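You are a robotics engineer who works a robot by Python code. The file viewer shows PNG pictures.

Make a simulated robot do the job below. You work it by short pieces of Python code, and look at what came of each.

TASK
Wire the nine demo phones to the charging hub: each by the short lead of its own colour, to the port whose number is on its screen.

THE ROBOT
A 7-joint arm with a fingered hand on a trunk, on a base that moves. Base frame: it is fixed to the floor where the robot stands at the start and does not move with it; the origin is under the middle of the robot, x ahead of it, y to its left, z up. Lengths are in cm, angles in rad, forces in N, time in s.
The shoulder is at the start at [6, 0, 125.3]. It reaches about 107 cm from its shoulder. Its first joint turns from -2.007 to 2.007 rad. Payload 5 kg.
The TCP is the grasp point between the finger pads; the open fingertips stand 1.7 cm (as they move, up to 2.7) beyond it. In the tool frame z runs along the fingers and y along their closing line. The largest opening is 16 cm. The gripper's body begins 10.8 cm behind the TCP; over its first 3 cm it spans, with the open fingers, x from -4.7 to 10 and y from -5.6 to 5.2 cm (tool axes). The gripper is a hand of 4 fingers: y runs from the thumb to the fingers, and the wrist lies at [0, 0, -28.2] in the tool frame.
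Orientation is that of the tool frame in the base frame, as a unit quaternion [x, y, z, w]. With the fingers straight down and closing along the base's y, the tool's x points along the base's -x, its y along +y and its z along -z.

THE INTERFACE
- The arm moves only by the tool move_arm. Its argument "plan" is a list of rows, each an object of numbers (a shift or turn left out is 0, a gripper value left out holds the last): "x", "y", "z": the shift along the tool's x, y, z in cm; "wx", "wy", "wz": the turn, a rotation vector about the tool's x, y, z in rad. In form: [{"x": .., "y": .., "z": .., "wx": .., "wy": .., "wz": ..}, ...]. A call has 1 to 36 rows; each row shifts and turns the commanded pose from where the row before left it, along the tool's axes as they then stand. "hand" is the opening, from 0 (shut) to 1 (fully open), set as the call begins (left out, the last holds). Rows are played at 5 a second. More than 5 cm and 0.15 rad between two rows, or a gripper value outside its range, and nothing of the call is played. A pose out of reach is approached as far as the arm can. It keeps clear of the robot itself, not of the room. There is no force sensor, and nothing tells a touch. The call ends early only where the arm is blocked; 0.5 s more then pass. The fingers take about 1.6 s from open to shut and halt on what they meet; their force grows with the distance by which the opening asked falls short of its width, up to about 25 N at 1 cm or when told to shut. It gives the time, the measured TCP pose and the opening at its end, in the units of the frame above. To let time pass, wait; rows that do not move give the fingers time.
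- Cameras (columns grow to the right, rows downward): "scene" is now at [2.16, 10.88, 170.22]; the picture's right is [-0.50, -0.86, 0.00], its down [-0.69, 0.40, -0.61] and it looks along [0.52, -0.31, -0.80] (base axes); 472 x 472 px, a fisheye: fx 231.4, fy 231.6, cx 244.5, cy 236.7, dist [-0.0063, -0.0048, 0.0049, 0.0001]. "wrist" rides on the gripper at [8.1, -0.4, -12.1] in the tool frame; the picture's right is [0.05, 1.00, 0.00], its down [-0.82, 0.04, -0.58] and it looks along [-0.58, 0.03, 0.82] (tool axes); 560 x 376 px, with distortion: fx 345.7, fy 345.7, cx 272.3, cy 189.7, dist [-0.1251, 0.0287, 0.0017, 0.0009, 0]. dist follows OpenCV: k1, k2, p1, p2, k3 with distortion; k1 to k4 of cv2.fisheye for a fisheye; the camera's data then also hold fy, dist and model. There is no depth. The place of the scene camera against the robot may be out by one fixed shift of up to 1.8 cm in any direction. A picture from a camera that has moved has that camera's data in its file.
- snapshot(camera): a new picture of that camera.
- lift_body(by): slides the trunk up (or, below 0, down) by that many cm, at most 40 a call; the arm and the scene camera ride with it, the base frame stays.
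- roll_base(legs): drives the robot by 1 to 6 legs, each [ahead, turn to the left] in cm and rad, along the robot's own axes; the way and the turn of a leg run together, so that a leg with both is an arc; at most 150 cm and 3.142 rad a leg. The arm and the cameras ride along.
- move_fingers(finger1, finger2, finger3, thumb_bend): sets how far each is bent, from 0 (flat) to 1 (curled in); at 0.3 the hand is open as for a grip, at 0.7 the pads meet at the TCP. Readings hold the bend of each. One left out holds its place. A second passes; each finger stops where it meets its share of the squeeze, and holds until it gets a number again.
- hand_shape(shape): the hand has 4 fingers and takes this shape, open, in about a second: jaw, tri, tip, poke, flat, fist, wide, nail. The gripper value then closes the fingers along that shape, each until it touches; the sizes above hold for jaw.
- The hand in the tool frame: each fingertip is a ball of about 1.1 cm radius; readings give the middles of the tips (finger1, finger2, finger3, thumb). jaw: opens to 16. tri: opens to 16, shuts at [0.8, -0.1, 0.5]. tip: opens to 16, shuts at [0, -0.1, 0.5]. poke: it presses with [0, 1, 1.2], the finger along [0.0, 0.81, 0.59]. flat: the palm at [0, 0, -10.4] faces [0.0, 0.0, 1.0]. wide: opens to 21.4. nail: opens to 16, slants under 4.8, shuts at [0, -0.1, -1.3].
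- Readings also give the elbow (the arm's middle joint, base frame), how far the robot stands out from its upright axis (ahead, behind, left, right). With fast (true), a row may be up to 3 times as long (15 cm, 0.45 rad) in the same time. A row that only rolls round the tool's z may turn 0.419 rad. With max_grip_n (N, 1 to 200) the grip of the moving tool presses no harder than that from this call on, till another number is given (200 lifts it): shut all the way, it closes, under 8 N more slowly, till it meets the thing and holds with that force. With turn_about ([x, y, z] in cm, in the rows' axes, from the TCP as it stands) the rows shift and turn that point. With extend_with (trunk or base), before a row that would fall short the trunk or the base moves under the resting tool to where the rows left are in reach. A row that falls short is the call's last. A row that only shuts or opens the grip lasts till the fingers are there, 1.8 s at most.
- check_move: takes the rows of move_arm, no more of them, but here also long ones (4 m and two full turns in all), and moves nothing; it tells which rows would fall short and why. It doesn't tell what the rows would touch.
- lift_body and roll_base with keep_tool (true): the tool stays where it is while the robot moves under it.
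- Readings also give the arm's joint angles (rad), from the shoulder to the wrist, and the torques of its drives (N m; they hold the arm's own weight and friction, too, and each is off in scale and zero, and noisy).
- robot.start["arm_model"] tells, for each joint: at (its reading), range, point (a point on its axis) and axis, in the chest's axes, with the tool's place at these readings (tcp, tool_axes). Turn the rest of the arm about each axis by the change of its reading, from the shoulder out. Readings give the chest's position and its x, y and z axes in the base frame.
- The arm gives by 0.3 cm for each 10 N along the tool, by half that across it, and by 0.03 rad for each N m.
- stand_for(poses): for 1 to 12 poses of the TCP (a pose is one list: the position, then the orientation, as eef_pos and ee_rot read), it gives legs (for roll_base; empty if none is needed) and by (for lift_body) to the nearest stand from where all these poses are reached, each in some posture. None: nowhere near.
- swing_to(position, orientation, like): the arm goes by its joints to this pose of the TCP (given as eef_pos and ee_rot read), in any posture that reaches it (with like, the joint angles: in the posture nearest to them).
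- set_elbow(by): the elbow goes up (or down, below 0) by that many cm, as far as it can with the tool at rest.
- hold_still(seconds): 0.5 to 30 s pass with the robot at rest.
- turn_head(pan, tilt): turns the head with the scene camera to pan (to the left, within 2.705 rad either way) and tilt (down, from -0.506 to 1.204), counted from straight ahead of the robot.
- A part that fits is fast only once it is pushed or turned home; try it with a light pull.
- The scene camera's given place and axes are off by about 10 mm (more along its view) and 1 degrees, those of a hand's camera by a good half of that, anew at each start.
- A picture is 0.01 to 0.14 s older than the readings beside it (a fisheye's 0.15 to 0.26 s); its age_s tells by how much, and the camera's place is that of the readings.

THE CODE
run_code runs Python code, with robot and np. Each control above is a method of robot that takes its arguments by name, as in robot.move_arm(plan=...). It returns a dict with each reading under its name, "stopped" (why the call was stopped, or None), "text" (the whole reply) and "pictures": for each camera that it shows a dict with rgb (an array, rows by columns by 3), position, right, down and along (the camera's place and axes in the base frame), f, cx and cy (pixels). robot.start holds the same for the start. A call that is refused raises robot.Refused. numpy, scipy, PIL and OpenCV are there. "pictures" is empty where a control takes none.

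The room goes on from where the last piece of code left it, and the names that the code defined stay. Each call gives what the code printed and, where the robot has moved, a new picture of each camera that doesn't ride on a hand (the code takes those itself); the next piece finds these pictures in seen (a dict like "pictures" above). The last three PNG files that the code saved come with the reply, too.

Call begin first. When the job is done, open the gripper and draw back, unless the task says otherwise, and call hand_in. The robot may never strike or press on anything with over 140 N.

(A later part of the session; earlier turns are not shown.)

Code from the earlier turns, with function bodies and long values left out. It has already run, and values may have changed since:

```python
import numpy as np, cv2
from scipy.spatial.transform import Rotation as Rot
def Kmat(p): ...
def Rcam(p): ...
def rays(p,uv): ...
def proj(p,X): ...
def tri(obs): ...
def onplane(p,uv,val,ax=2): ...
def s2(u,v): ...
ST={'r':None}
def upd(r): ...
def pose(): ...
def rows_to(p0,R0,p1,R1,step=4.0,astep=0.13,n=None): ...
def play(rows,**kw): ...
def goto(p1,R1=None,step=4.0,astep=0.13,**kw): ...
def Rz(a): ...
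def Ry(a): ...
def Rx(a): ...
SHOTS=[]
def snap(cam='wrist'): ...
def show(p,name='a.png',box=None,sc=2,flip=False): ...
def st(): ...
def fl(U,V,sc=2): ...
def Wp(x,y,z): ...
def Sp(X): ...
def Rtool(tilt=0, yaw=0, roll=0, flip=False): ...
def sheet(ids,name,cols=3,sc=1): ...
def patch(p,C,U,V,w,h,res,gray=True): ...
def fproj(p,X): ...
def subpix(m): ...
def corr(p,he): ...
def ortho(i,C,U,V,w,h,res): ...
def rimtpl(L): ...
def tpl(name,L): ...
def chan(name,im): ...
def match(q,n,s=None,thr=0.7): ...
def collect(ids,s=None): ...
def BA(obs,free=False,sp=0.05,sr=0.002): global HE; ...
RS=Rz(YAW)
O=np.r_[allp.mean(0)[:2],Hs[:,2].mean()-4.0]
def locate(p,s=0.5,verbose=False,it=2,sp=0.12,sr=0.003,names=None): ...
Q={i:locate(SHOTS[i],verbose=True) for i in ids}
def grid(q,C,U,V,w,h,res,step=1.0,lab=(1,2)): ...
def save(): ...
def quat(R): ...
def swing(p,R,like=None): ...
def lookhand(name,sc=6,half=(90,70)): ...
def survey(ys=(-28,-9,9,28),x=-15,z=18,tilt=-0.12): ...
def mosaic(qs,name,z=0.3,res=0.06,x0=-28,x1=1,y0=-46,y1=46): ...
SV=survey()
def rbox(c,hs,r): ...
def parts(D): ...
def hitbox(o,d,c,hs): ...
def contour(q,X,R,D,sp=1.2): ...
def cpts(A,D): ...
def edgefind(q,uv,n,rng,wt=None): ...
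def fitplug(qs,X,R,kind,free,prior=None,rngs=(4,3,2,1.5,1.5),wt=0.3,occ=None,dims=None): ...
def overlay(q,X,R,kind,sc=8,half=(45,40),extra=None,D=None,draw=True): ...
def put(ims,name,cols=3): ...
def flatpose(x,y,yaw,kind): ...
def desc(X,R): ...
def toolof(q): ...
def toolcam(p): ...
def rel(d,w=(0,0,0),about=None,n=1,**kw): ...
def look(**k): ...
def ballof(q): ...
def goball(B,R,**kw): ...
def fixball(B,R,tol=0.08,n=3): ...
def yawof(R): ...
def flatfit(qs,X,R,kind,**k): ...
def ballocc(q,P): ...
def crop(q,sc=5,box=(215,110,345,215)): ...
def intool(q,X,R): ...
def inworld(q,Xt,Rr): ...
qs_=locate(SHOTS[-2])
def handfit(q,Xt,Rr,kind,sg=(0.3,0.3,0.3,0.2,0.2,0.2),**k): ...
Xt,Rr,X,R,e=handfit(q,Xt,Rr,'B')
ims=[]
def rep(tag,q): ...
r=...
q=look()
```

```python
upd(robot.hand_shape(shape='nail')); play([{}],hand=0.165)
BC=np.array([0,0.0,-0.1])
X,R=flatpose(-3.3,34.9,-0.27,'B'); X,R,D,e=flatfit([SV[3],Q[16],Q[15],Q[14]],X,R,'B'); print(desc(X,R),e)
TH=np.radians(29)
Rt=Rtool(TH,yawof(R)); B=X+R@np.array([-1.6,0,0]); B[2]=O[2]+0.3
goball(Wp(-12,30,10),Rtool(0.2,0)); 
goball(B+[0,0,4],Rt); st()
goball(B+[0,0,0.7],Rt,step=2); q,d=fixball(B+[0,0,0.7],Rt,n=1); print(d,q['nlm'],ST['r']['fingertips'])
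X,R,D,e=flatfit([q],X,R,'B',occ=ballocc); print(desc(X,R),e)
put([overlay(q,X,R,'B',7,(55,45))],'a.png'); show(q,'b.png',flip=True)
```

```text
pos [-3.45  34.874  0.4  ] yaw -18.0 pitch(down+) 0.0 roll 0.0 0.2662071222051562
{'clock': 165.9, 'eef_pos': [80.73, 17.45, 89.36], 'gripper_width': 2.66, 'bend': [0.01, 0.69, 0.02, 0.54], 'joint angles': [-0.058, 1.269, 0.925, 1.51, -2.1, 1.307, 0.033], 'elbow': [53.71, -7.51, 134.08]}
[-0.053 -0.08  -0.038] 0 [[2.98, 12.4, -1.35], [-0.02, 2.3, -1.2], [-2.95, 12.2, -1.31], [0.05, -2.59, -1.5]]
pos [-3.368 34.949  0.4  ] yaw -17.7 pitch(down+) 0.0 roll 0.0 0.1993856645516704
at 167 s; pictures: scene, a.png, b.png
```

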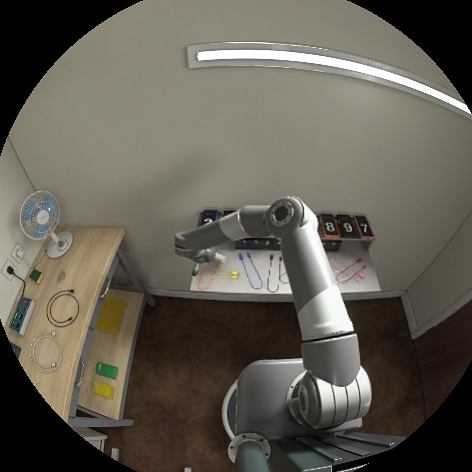

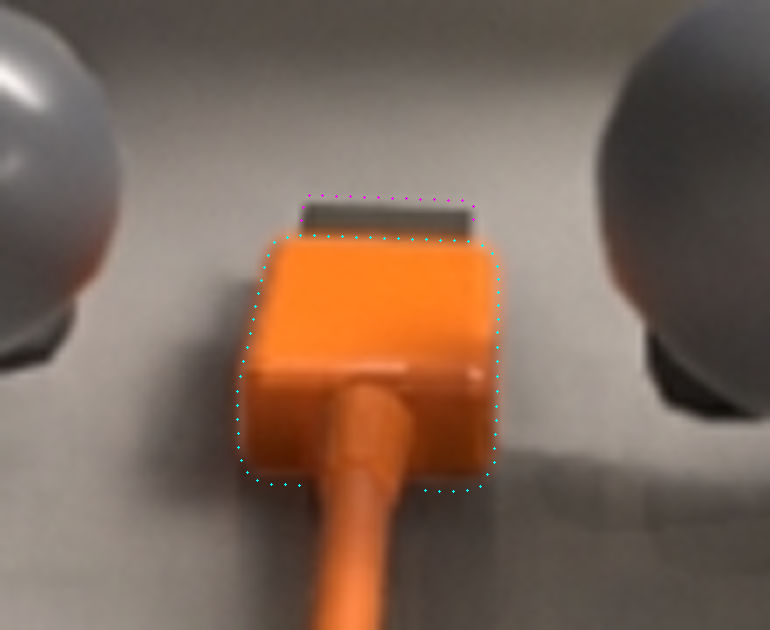

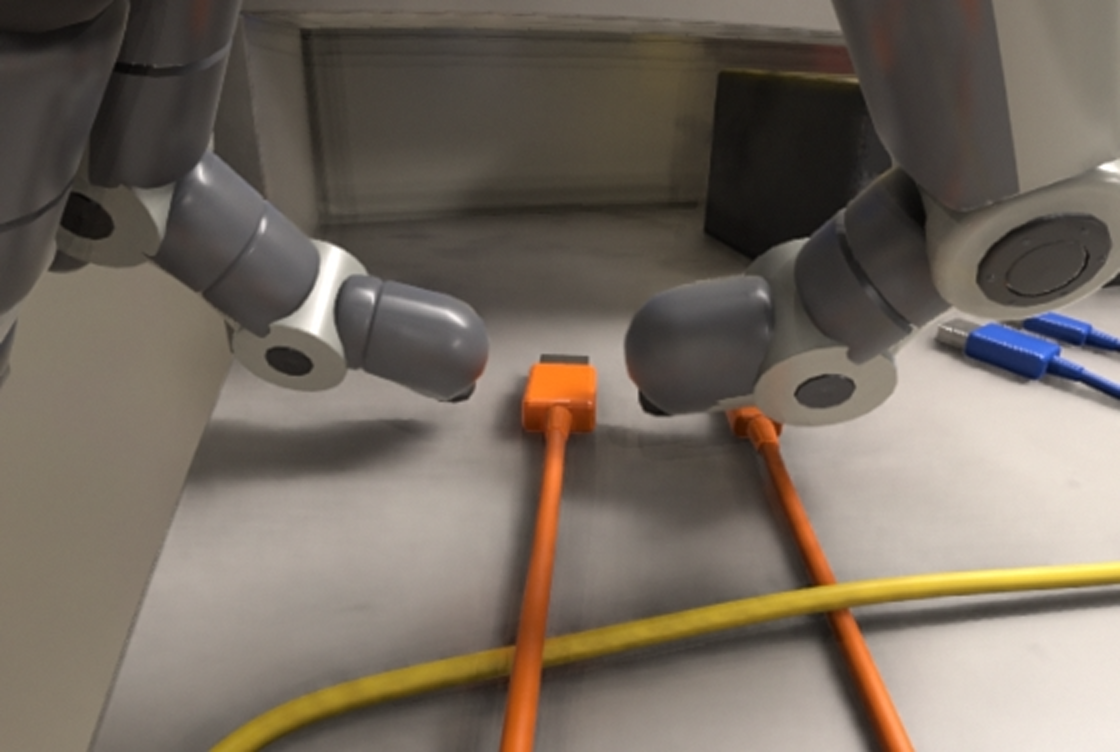

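```python
ims=[]
for i in range(5):
    rel((0,0,-0.2)); q=look(); rep(i,q); ims.append(crop(q,2,(100,110,360,215)))
put(ims,'a.png',2)
```

```text
0 0 [-4.8   35.339  0.967] [0.6, -28.51, 8.88, -4.96, -0.78, -0.05, -0.07] [[2.98, 12.4, -1.35], [-0.02, 2.3, -1.2], [-2.95, 12.2, -1.31], [0.05, -2.59, -1.5]] 2.66
1 0 [-4.946 35.303  0.888] [0.19, -28.23, 8.64, -5.21, -0.67, -0.03, -0.13] [[2.98, 12.4, -1.35], [-0.02, 2.3, -1.2], [-2.95, 12.2, -1.31], [0.05, -2.59, -1.5]] 2.66
2 0 [-4.882 35.337  0.542] [0.08, -28.31, 8.6, -5.33, -0.79, -0.01, -0.06] [[2.98, 12.4, -1.35], [-0.02, 2.3, -1.2], [-2.95, 12.2, -1.31], [0.05, -2.59, -1.5]] 2.66
3 0 [-4.879 35.243  0.29 ] [0.06, -27.92, 8.16, -5.39, -0.56, 0.14, -0.13] [[2.98, 12.4, -1.35], [-0.02, 2.3, -1.2], [-2.95, 12.2, -1.31], [0.05, -2.59, -1.5]] 2.66
4 0 [-4.947 35.282  0.423] [0.63, -26.86, 7.21, -5.29, -0.47, 0.1, -0.1] [[2.98, 12.4, -1.35], [-0.02, 2.3, -1.2], [-2.95, 12.2, -1.31], [0.03, -2.42, -1.41]] 2.63
at 170 s; pictures: scene, a.png
```

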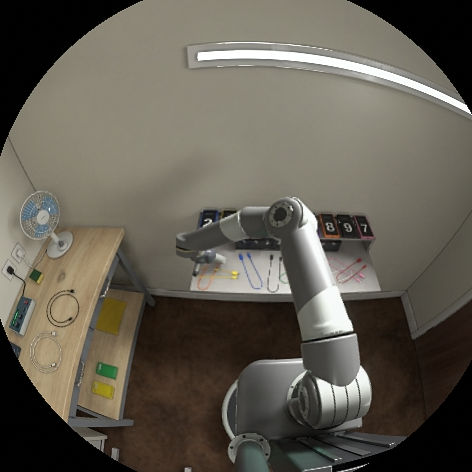

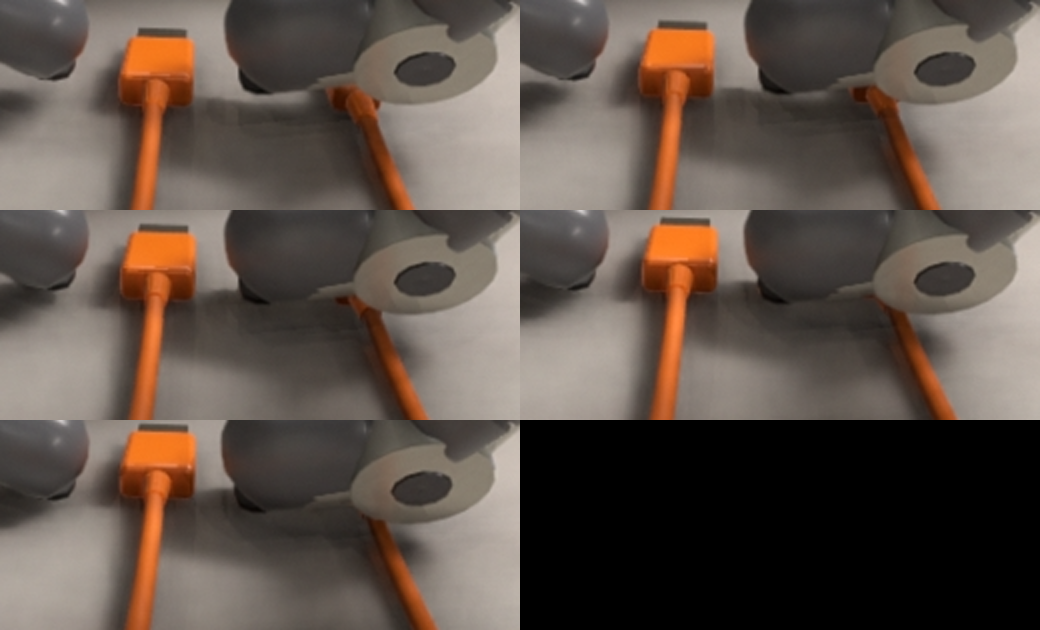

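```python
rel((0,0,0.2)); q0=look(); rep('up',q0)
r=play([{}],hand=0.0,max_grip_n=6); q1=look(); rep('shut',q1)
rel((0,0,1.6),n=2); q2=look(); rep('lift',q2)
put([crop(q,4) for q in (q0,q1,q2)],'a.png'); show(q2,'b.png',flip=True)
```

```text
up 0 [-4.927 35.284  0.424] [0.92, -28.54, 8.8, -4.75, -0.79, -0.01, -0.06] [[2.98, 12.4, -1.35], [-0.02, 2.3, -1.2], [-2.95, 12.2, -1.31], [0.04, -2.57, -1.4]] 2.57
shut 0 [-4.944 35.424  0.422] [0.55, -27.71, 8.11, -4.51, -0.53, -0.01, -0.08] [[3.0, 11.18, -0.3], [-0.04, 1.29, -1.15], [-3.04, 11.38, -0.63], [0.01, -1.82, -1.37]] 0.7
lift 0 [-4.876 35.291  1.962] [0.3, -27.67, 8.7, -5.33, -0.69, 0.06, -0.16] [[3.0, 11.18, -0.3], [-0.04, 1.29, -1.15], [-3.01, 11.0, -0.36], [0.01, -1.82, -1.37]] 0.73
at 173 s; pictures: scene, a.png, b.png
```

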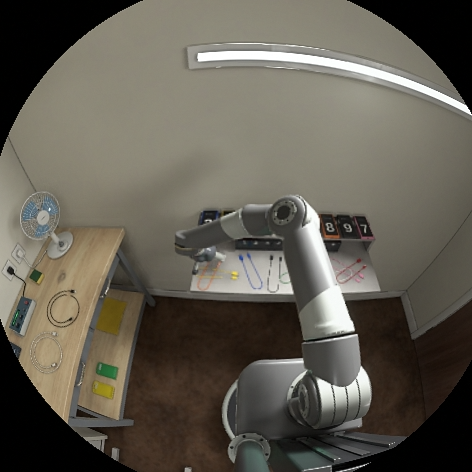

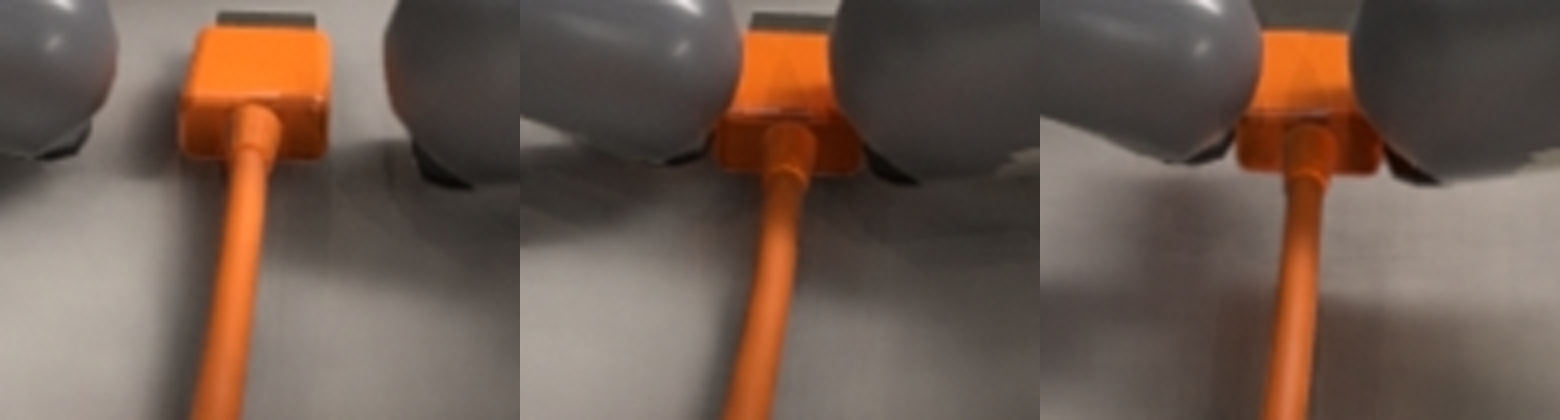

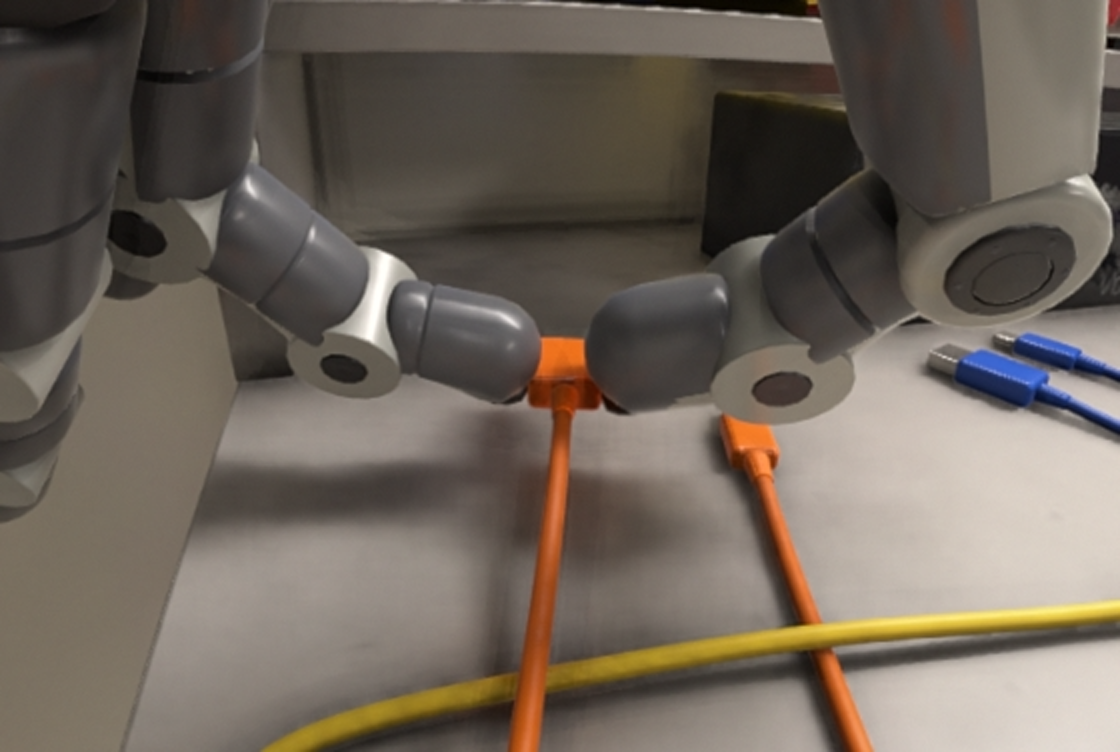

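```python
r=play([{}],hand=0.0,max_grip_n=10)
upd(robot.move_fingers(finger1=0.0,finger3=0.0)); q3=look(); rep('flat',q3)
upd(robot.turn_head(pan=0.2,tilt=0.9))
rel((-3,0,7),n=4); q4=look(); rep('lift',q4)
put([crop(q,4,(215,120,345,225)) for q in (q2,q3,q4)],'a.png'); show(q4,'b.png',flip=True)
def scene(name,c=None,half=(110,70),sc=6):
    a=snap('scene'); u=fproj(a,Wp(-10,0,3) if c is None else c)[0].astype(int)
    show(a,name,box=(max(0,u[0]-half[0]),max(0,u[1]-half[1]),u[0]+half[0],u[1]+half[1]),sc=sc); return a
scene('c.png');
```

```text
flat 0 [-4.949 35.237  2.033] [0.35, -28.33, 8.83, -5.21, -0.73, 0.02, -0.11] [[3.0, 12.53, -1.5], [-0.04, 1.29, -1.15], [-2.98, 10.68, -0.16], [0.01, -1.82, -1.37]] 13.18
lift 3 [-7.823 35.291  8.898] [-0.27, -26.23, 8.92, -5.83, -0.66, 0.08, -0.13] [[3.0, 12.53, -1.5], [-0.04, 1.29, -1.15], [-3.05, 10.64, 0.0], [0.01, -1.82, -1.37]] 13.17
at 177 s; pictures: scene, a.png, b.png, c.png
```

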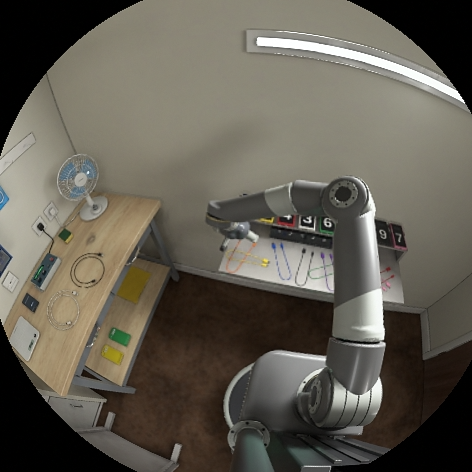

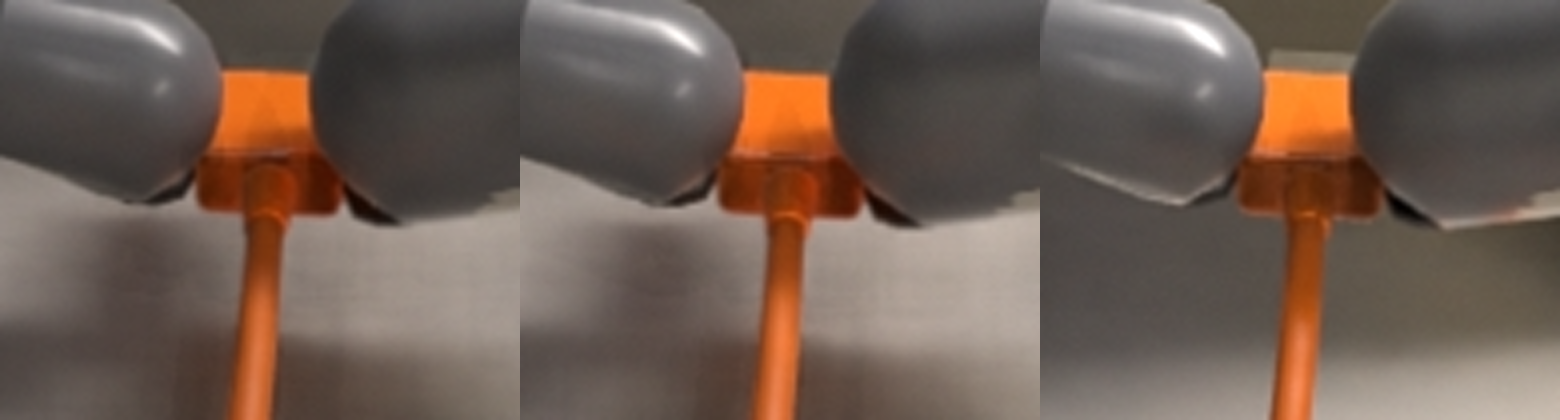

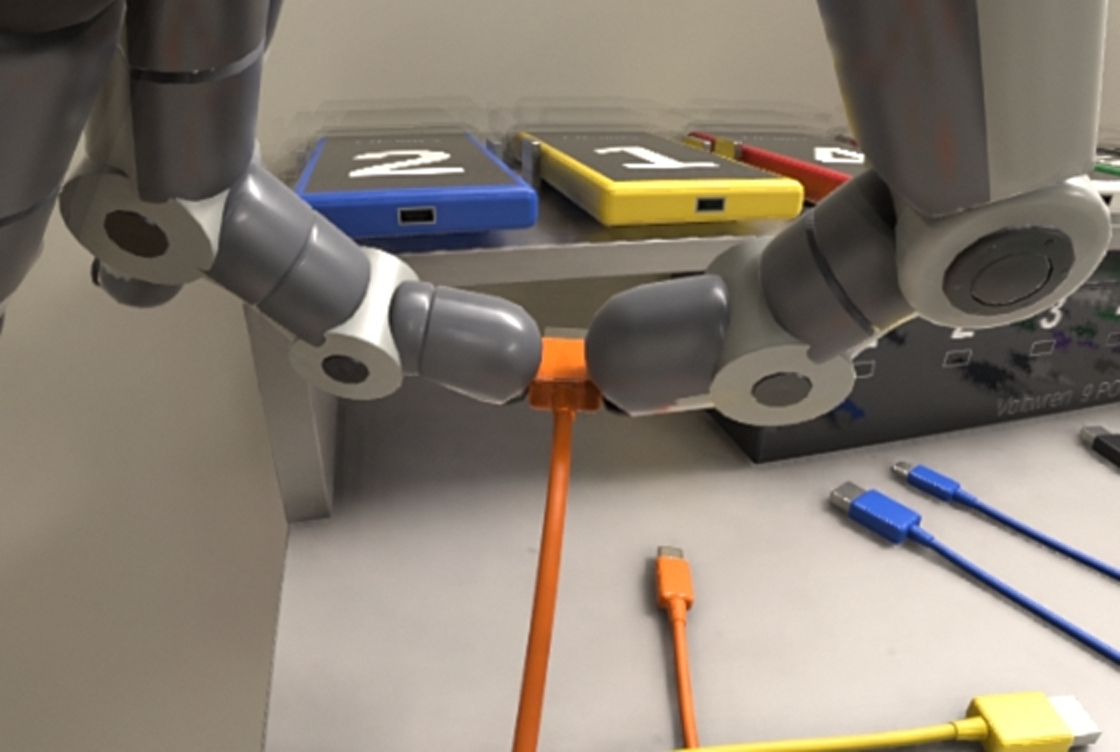

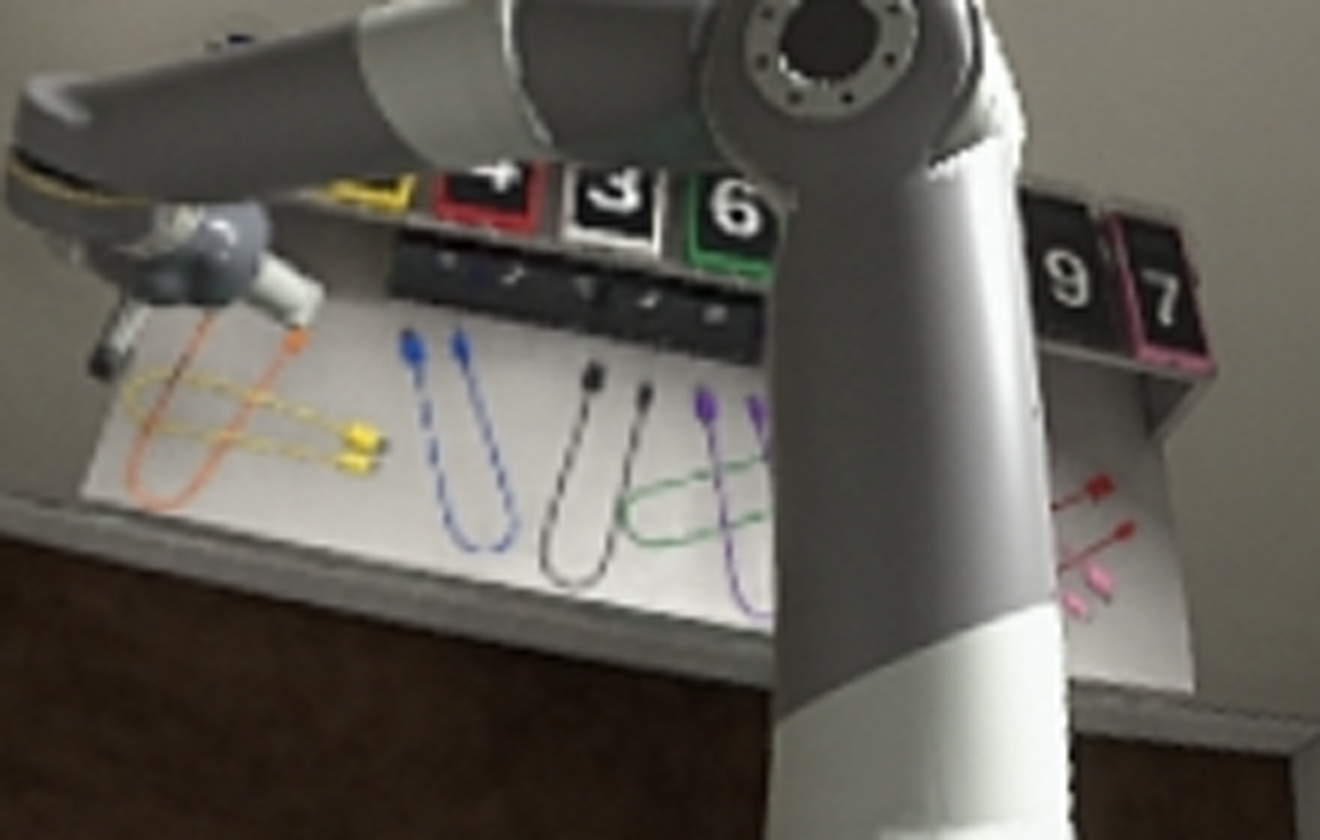

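```python
goball(Wp(-6.5,37.0,2.0),Rtool(TH,-0.1),step=2)
goball(Wp(-6.5,37.0,0.55),Rtool(TH,-0.1),step=1)
q=look(); rep('down',q)
r=play([{}],hand=0.16); rel((-1,0,6),n=3); q=look(); rep('up',q); show(q,'a.png',flip=True)
goball(Wp(-14,26,14),Rtool(-0.1,0)); q=look(); show(q,'b.png',flip=True)
mosaic([q],'c.png',res=0.025,x0=-24,x1=-2,y0=12,y1=44);
```

```text
down 0 [-6.653 36.964  0.545] [0.16, -28.0, 9.16, -4.47, -0.76, -0.09, -0.07] [[3.0, 12.53, -1.5], [-0.04, 1.29, -1.15], [-3.05, 10.64, 0.0], [0.01, -1.82, -1.37]] 13.17
up 3 [-7.664 36.946  6.59 ] [-0.18, -26.43, 9.4, -5.52, -0.63, 0.03, -0.15] [[3.0, 12.53, -1.5], [0.0, 2.33, -1.11], [-3.03, 12.55, -1.46], [-0.03, -2.62, -1.28]] 2.53
at 184 s; pictures: scene, a.png, b.png, c.png
```

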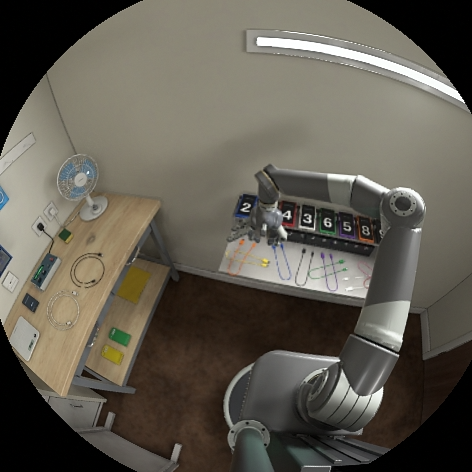

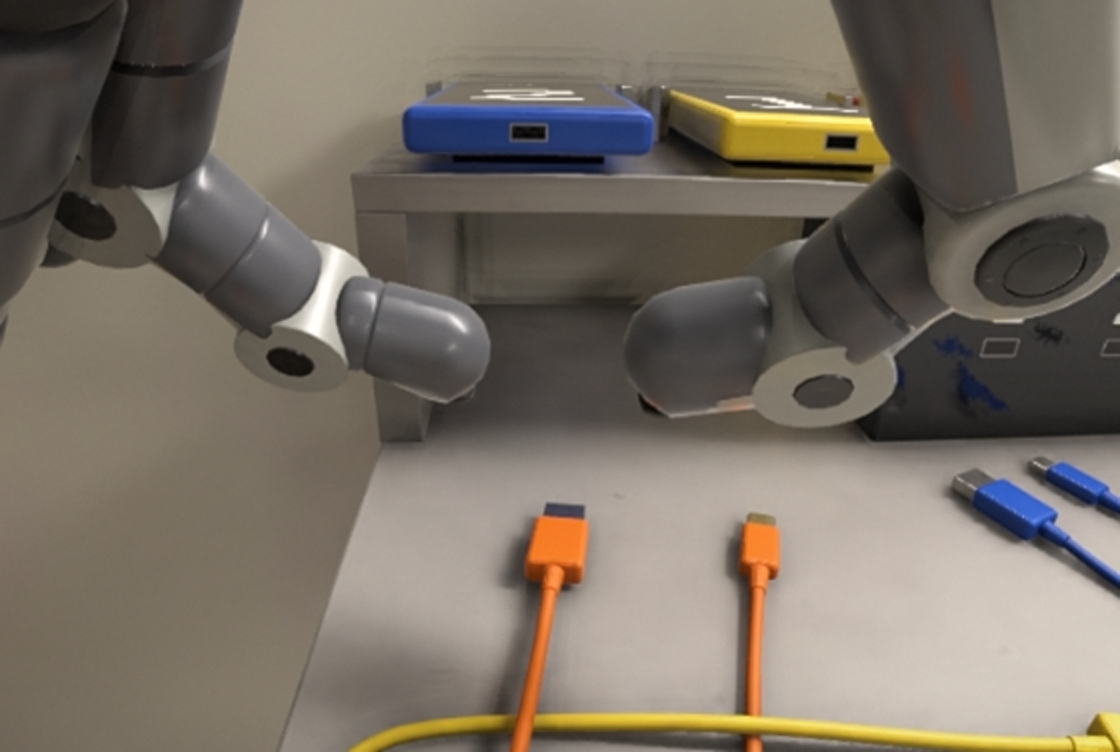

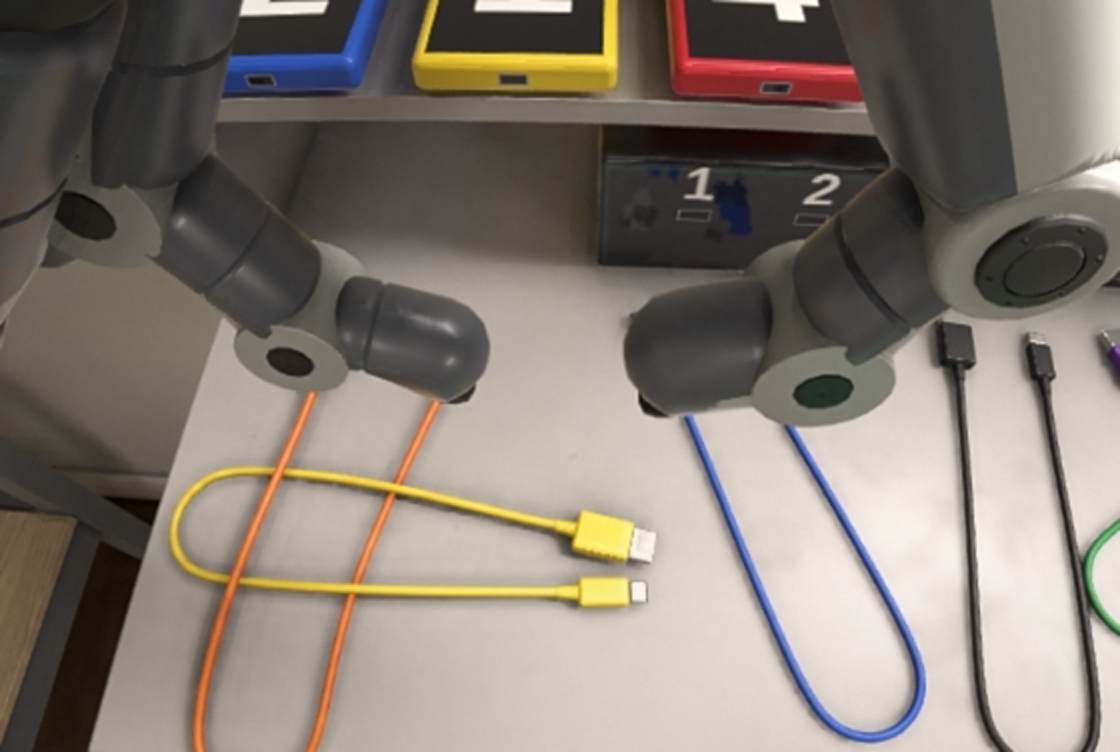

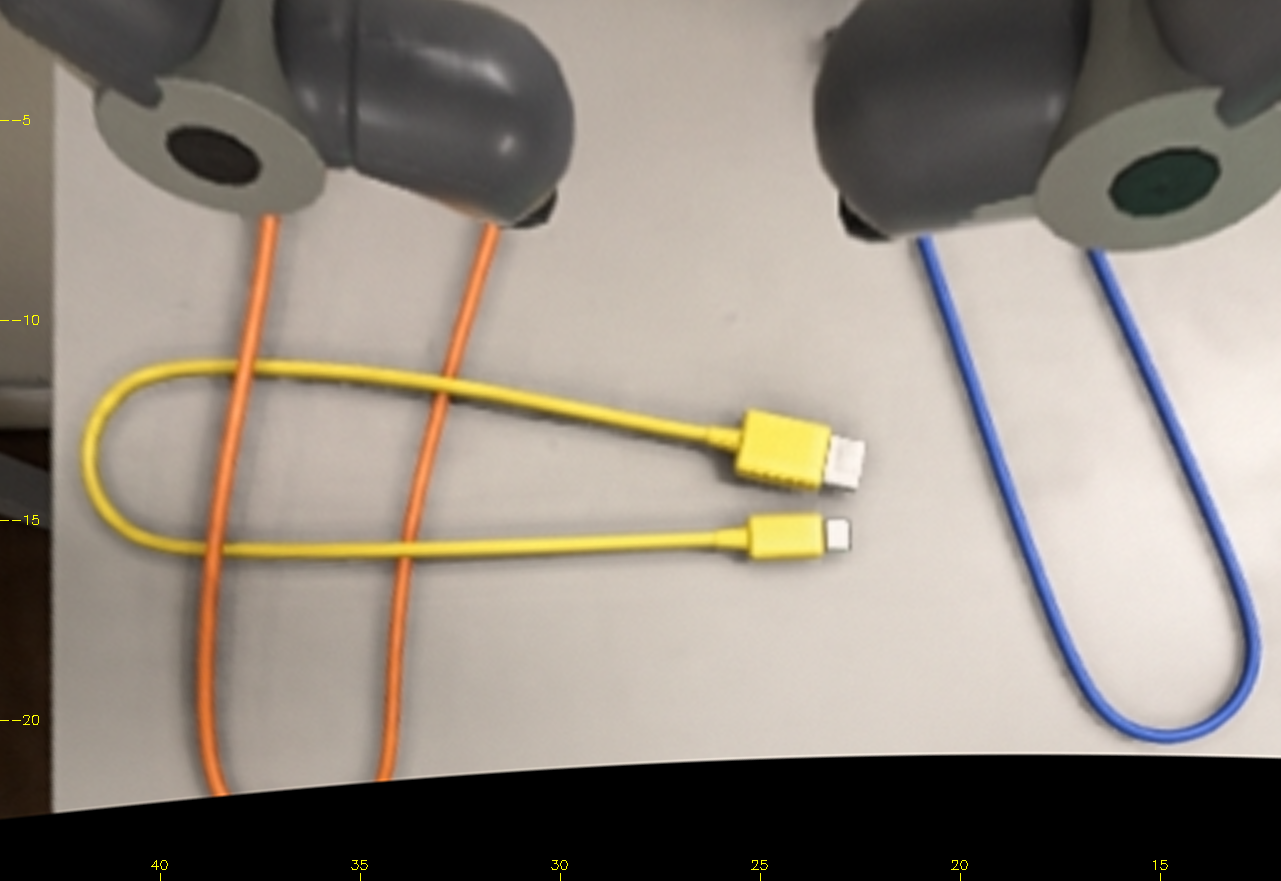

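```python
Rt=Rtool(np.radians(35),0)
goball(Wp(-16.5,-10,10),Rt); goball(Wp(-16.5,-10,2.2),Rt,step=2); st()
for i in range(6):
    rel((0,0,-0.25)); q=look(); r=ST['r']; b,Rc=ballof(q); t,_=toolof(q)
    print(i,q['nlm'],Sp(b),'f1',r['fingertips'][0],Sp(t+Rc@r['fingertips'][0]),Rot.from_matrix(Rc@Rt.T).as_rotvec()*1000,r['joint torques'])
show(q,'a.png',flip=True)
rel((0,0,6),n=3)
```

```text
goto err [-0.03  0.35  0.29] 0.009
{'clock': 188.1, 'eef_pos': [63.77, -26.09, 87.1], 'gripper_width': 2.54, 'bend': [0.0, 0.69, 0.01, 0.54], 'joint angles': [1.304, 1.257, 0.949, 2.33, -2.812, 0.859, -0.206], 'elbow': [25.38, -45.01, 134.95]}
0 12 [-16.454 -10.017   1.987] f1 [3.0, 12.53, -1.5] [-19.662   2.526   1.398] [-1.03  -1.656 -4.067] [0.32, -18.03, 8.75, 0.6, -0.74, -0.11, -0.06]
1 11 [-16.449 -10.048   1.705] f1 [3.0, 12.53, -1.5] [-19.682   2.489   1.116] [-1.043 -1.097 -2.187] [0.43, -18.19, 8.81, 0.77, -0.71, -0.12, -0.06]
2 12 [-16.479  -9.955   1.535] f1 [3.0, 12.53, -1.5] [-19.698   2.586   0.983] [ 1.742 -0.544 -3.284] [0.43, -17.62, 8.62, 0.66, -0.53, -0.29, -0.14]
3 9 [-16.428  -9.915   1.305] f1 [2.97, 12.67, -1.61] [-19.697   2.766   0.943] [ 8.187 -0.671 -2.345] [0.17, -17.54, 7.89, 1.37, -0.6, -0.31, -0.25]
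4 9 [-16.503  -9.858   1.197] f1 [3.02, 12.47, -1.46] [-19.727   2.629   0.817] [18.644  0.387 -2.445] [0.27, -17.18, 6.78, 0.71, -0.36, -0.03, -0.49]
5 9 [-16.468  -9.991   0.964] f1 [3.01, 12.58, -1.71] [-19.785   2.614   0.889] [25.861 -0.595 -5.76 ] [-1.34, -16.46, 6.24, 1.83, -0.41, -0.26, -0.54]
at 193 s; pictures: scene, a.png
```

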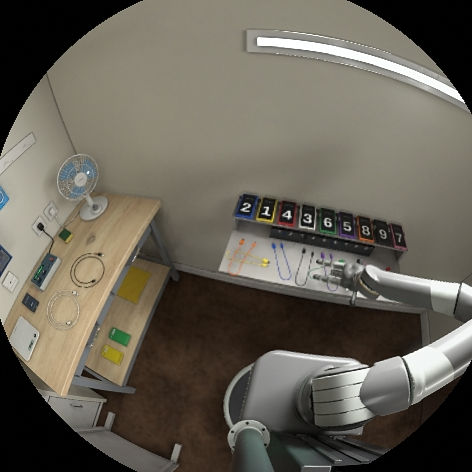

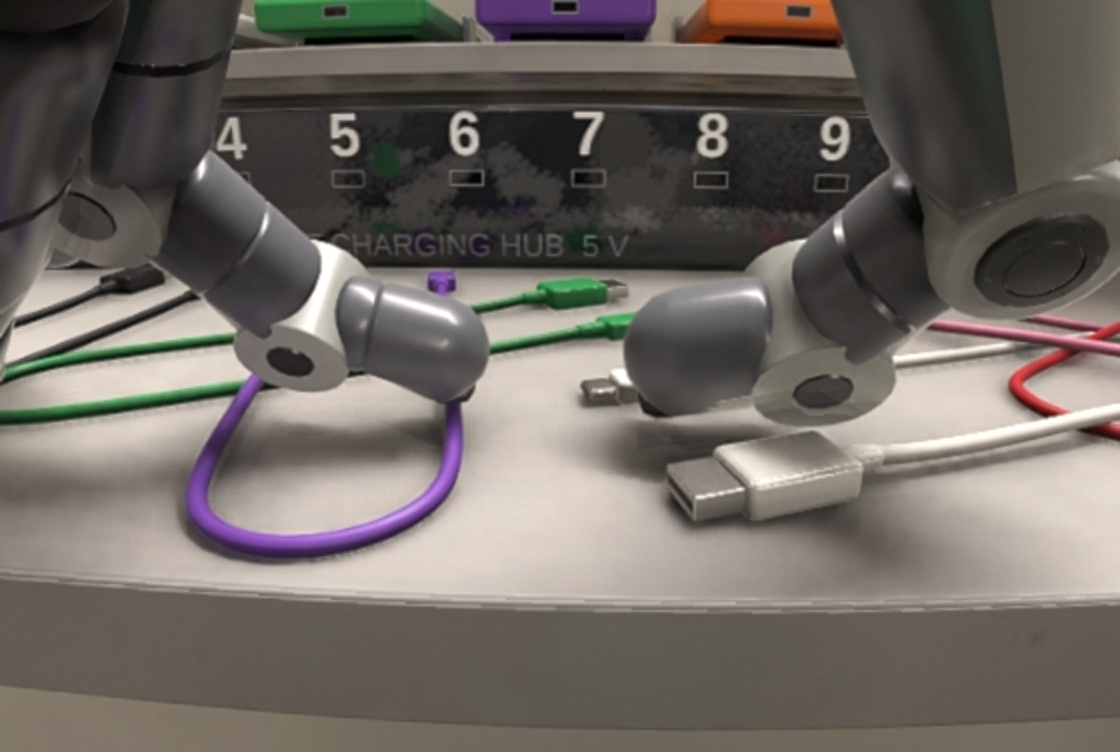

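```python
lib='''
def rep(tag,q):
    r=ST['r']; b,Rc=ballof(q); ft=r['fingertips']
    print(tag,'lm',q['nlm'],'N',Sp(b),'tq',r['joint torques'][1:],'f2',ft[1][1:],'th',ft[3][1:],'idle',ft[0][1:],ft[2][1:],'w',r['gripper_width'])
def crop(q,sc=4,box=(215,120,345,225)): 
    im=q['rgb'][box[1]:box[3],box[0]:box[2]]; return np.ascontiguousarray(cv2.resize(im,None,fx=sc,fy=sc,interpolation=cv2.INTER_CUBIC)[::-1,::-1])
def wrap(a): return (a+np.pi)%(2*np.pi)-np.pi
def gpose(X,R,th,flip,roll,back,nz,side=0):
    Rt=Rtool(np.radians(th),wrap(yawof(R)+(np.pi if flip else 0)),np.radians(roll))
    B=X+R@np.array([-back,side,0]); B[2]=O[2]+nz
    return B,Rt
def refit(q,X,R,kind,wide=True):
    return flatfit([q],X,R,kind,occ=ballocc,rngs=(7,5,4,3,2,1.5) if wide else (3,2,1.5))
def hover(X,R,kind,th=0,flip=False,roll=0,back=1.3,nz=0.4,opening=0.14,high=7,side=0):
    """go over the plug, refit it, end 0.6 over the grasp pose"""
    G=ST['G']=dict(kind=kind,th=th,flip=flip,roll=roll,back=back,nz=nz,side=side)
    B,Rt=gpose(X,R,th,flip,roll,back,nz,side)
    goball(B+[0,0,high],Rt,hand=opening)
    goball(B+[0,0,2.0],Rt,step=2.5); q1=look(); X,R,D,e=refit(q1,X,R,kind); print('far ',desc(X,R),round(e,2))
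    o1=overlay(q1,X,R,kind,5,(55,45))
    B,Rt=gpose(X,R,th,flip,roll,back,nz,side)
    toN(q1,B+[0,0,0.6],Rt); q2=look(); X,R,D,e=refit(q2,X,R,kind,False); print('near',desc(X,R),round(e,2))
    G['X'],G['R']=X,R; rep('hover',q2)
    put([o1,overlay(q2,X,R,kind,5,(55,45))],'a.png'); show(q2,'b.png',flip=True)
    return X,R
def toN(q,B,Rt,n=1,**kw):
    b,Rc=ballof(q); w=RS.T@Rot.from_matrix(Rt@Rc.T).as_rotvec()
    return rel((B-b)@RS,w,about=pose()[0]+pose()[1]@BC,n=n,**kw)
def grab(force=6,lift=1.6):
    G=ST['G']; B,Rt=gpose(G['X'],G['R'],G['th'],G['flip'],G['roll'],G['back'],G['nz'],G['side'])
    toN(ST['q'],B,Rt,n=2); q0=look(); rep('down',q0)
    play([{}],hand=0.0,max_grip_n=force); q1=look(); rep('shut',q1)
    rel((0,0,lift),n=max(1,int(round(lift/0.8)))); q2=look(); rep('lift',q2)
    G['q']=(q0,q1,q2)
    put([crop(q) for q in (q0,q1,q2)],'c.png'); show(q2,'b.png',flip=True)
'''
open('lib5.py','w').write(lib); exec(lib)
X,R=flatpose(-13.5,23.3,np.radians(-98),'B')
goball(Wp(-14,22,10),Rtool(0,0.5))
X,R=hover(X,R,'B',th=0,flip=True,back=1.1,nz=0.45,opening=0.11)
```

```text
far  pos [-13.714  23.465   0.4  ] yaw -101.2 pitch(down+) 0.0 roll 0.0 0.16
near pos [-13.669  23.491   0.4  ] yaw -101.5 pitch(down+) 0.0 roll 0.0 0.2
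hover lm 0 N [-13.445  24.456   1.161] tq [-25.38, 10.07, -3.73, 0.24, 0.12, -0.13] f2 [1.91, -1.18] th [-2.18, -1.45] idle [12.52, -1.49] [12.55, -1.46] w 1.74
at 199 s; pictures: scene, a.png, b.png
```

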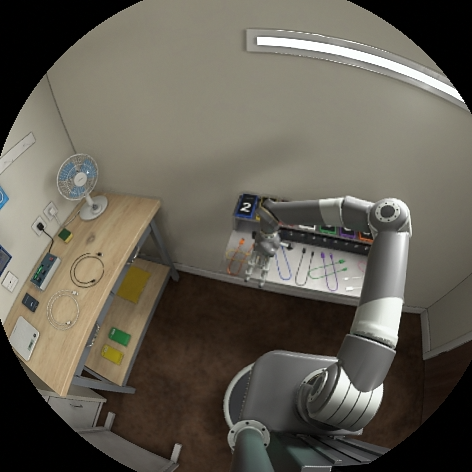

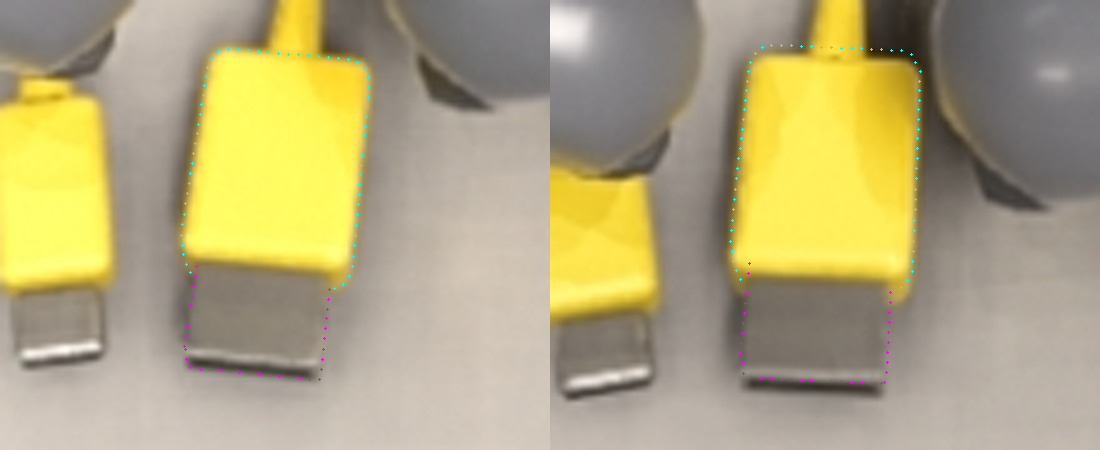

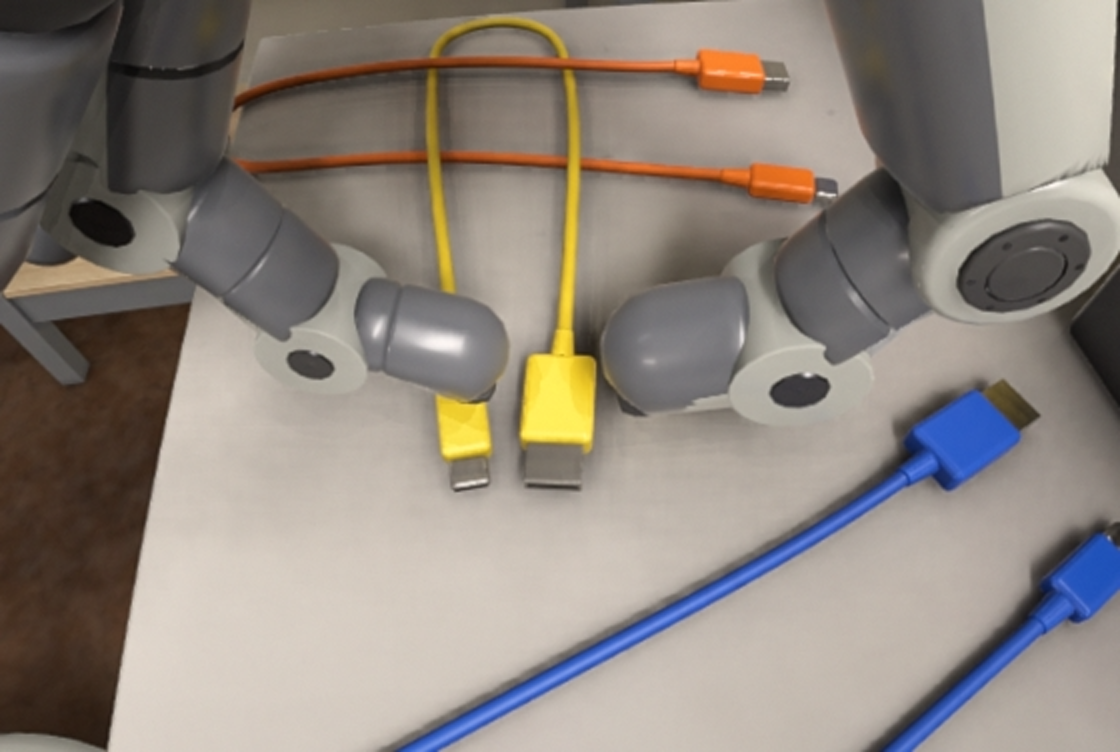

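```python
ST['G']['side']=0.15; ST['G']['nz']=0.4
grab(5)
```

```text
down lm 0 N [-13.409  24.611   0.517] tq [-24.73, 9.32, -3.6, 0.13, -0.05, -0.18] f2 [1.91, -1.18] th [-2.18, -1.45] idle [12.52, -1.49] [12.55, -1.46] w 1.78
shut lm 0 N [-13.392  24.605   0.519] tq [-24.77, 9.42, -3.29, 0.24, 0.14, -0.19] f2 [1.37, -1.22] th [-1.79, -1.34] idle [11.28, -0.51] [11.36, -0.48] w 0.77
lift lm 0 N [-13.293  24.545   2.   ] tq [-24.7, 9.96, -3.82, 0.11, 0.05, -0.14] f2 [1.37, -1.17] th [-1.71, -1.43] idle [10.15, 0.07] [10.08, 0.11] w 0.69
at 202 s; pictures: scene, c.png, b.png
```

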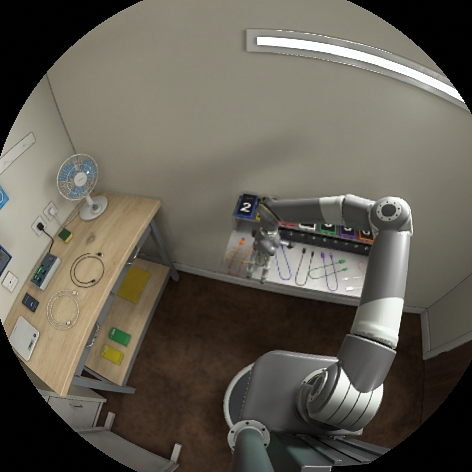

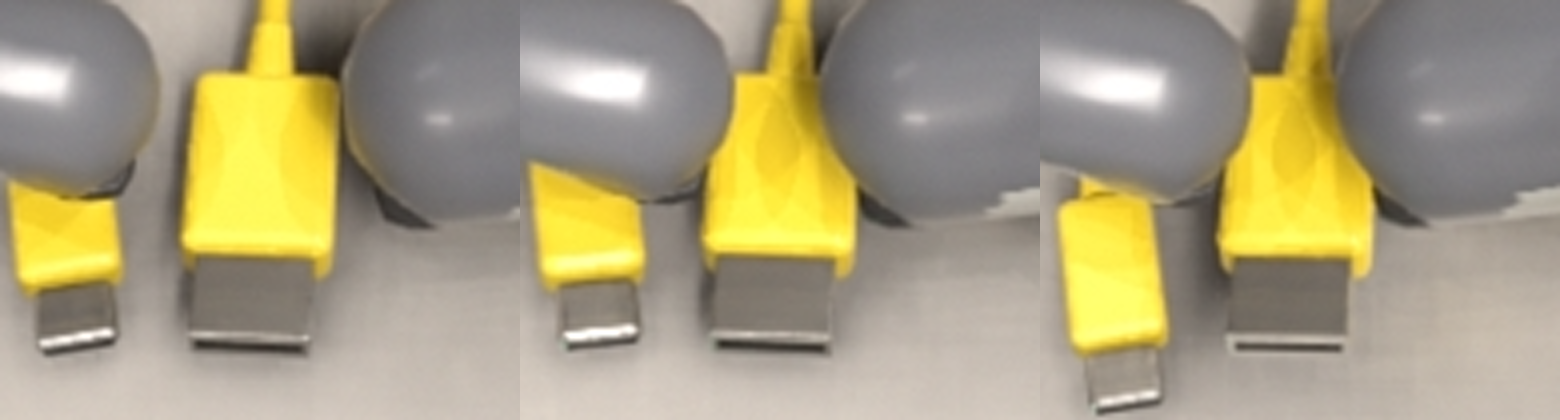

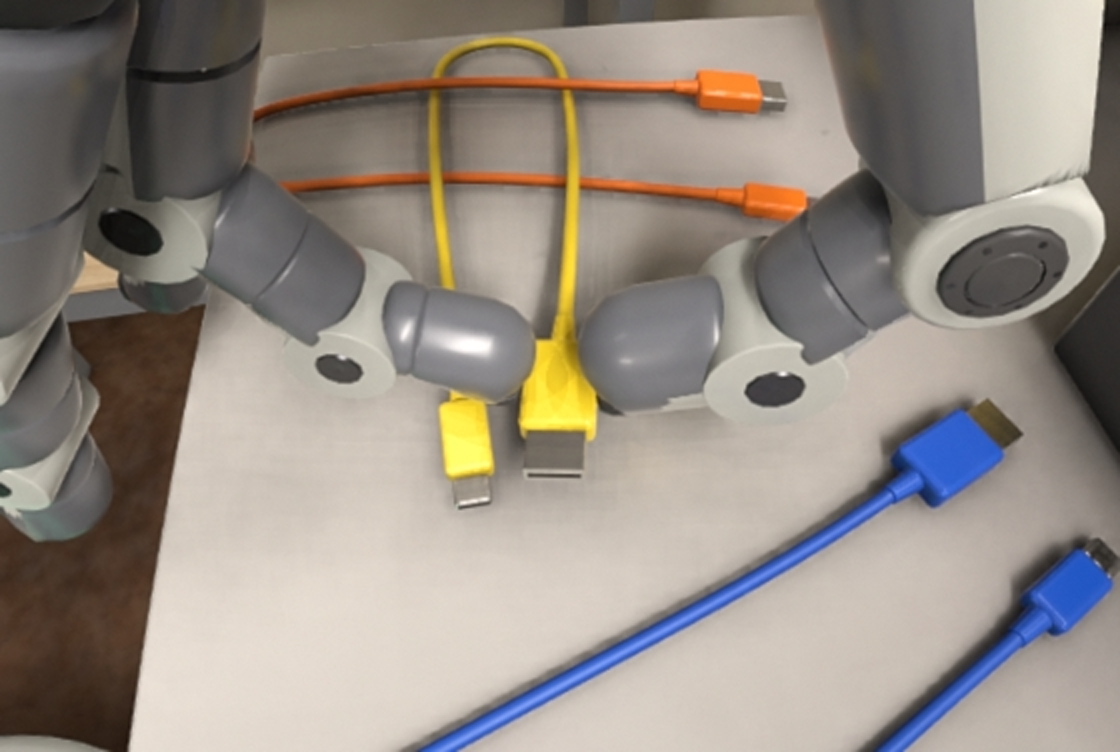

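```python
def place(x,y,yaw=None,high=2.0,opening=0.14,up=5,dz=0.1,step=2.0):
    G=ST['G']; R=pose()[1]
    if yaw is not None: R=Rtool(np.radians(G['th']),wrap(np.radians(yaw)+(np.pi if G['flip'] else 0)),np.radians(G['roll']))
    goball(Wp(x,y,high),R,step=step,astep=0.1)
    goball(Wp(x,y,G['nz']+0.5+dz),R,step=1); q=look(); toN(q,Wp(x,y,G['nz']+dz),R); q=look(); rep('placed',q)
    play([{}],hand=opening); rel((0,0,up),n=3); return look()
q=place(-19.8,24.2,-100)
show(q,'c.png',flip=True)
X,R=flatpose(-20.0,23.1,np.radians(-100),'B'); X,R,D,e=refit(q,X,R,'B'); print(desc(X,R),e)
put([overlay(q,X,R,'B',5,(55,45))],'a.png')
```

```text
placed lm 0 N [-19.629  24.323   0.679] tq [-22.25, 9.79, -2.94, 0.27, 0.2, -0.2] f2 [1.4, -1.12] th [-1.81, -1.35] idle [9.98, 0.18] [9.99, 0.2] w 0.65
pos [-20.136  23.088   0.4  ] yaw -108.3 pitch(down+) 0.0 roll 0.0 0.19001648082929398
at 207 s; pictures: scene, c.png, a.png
```

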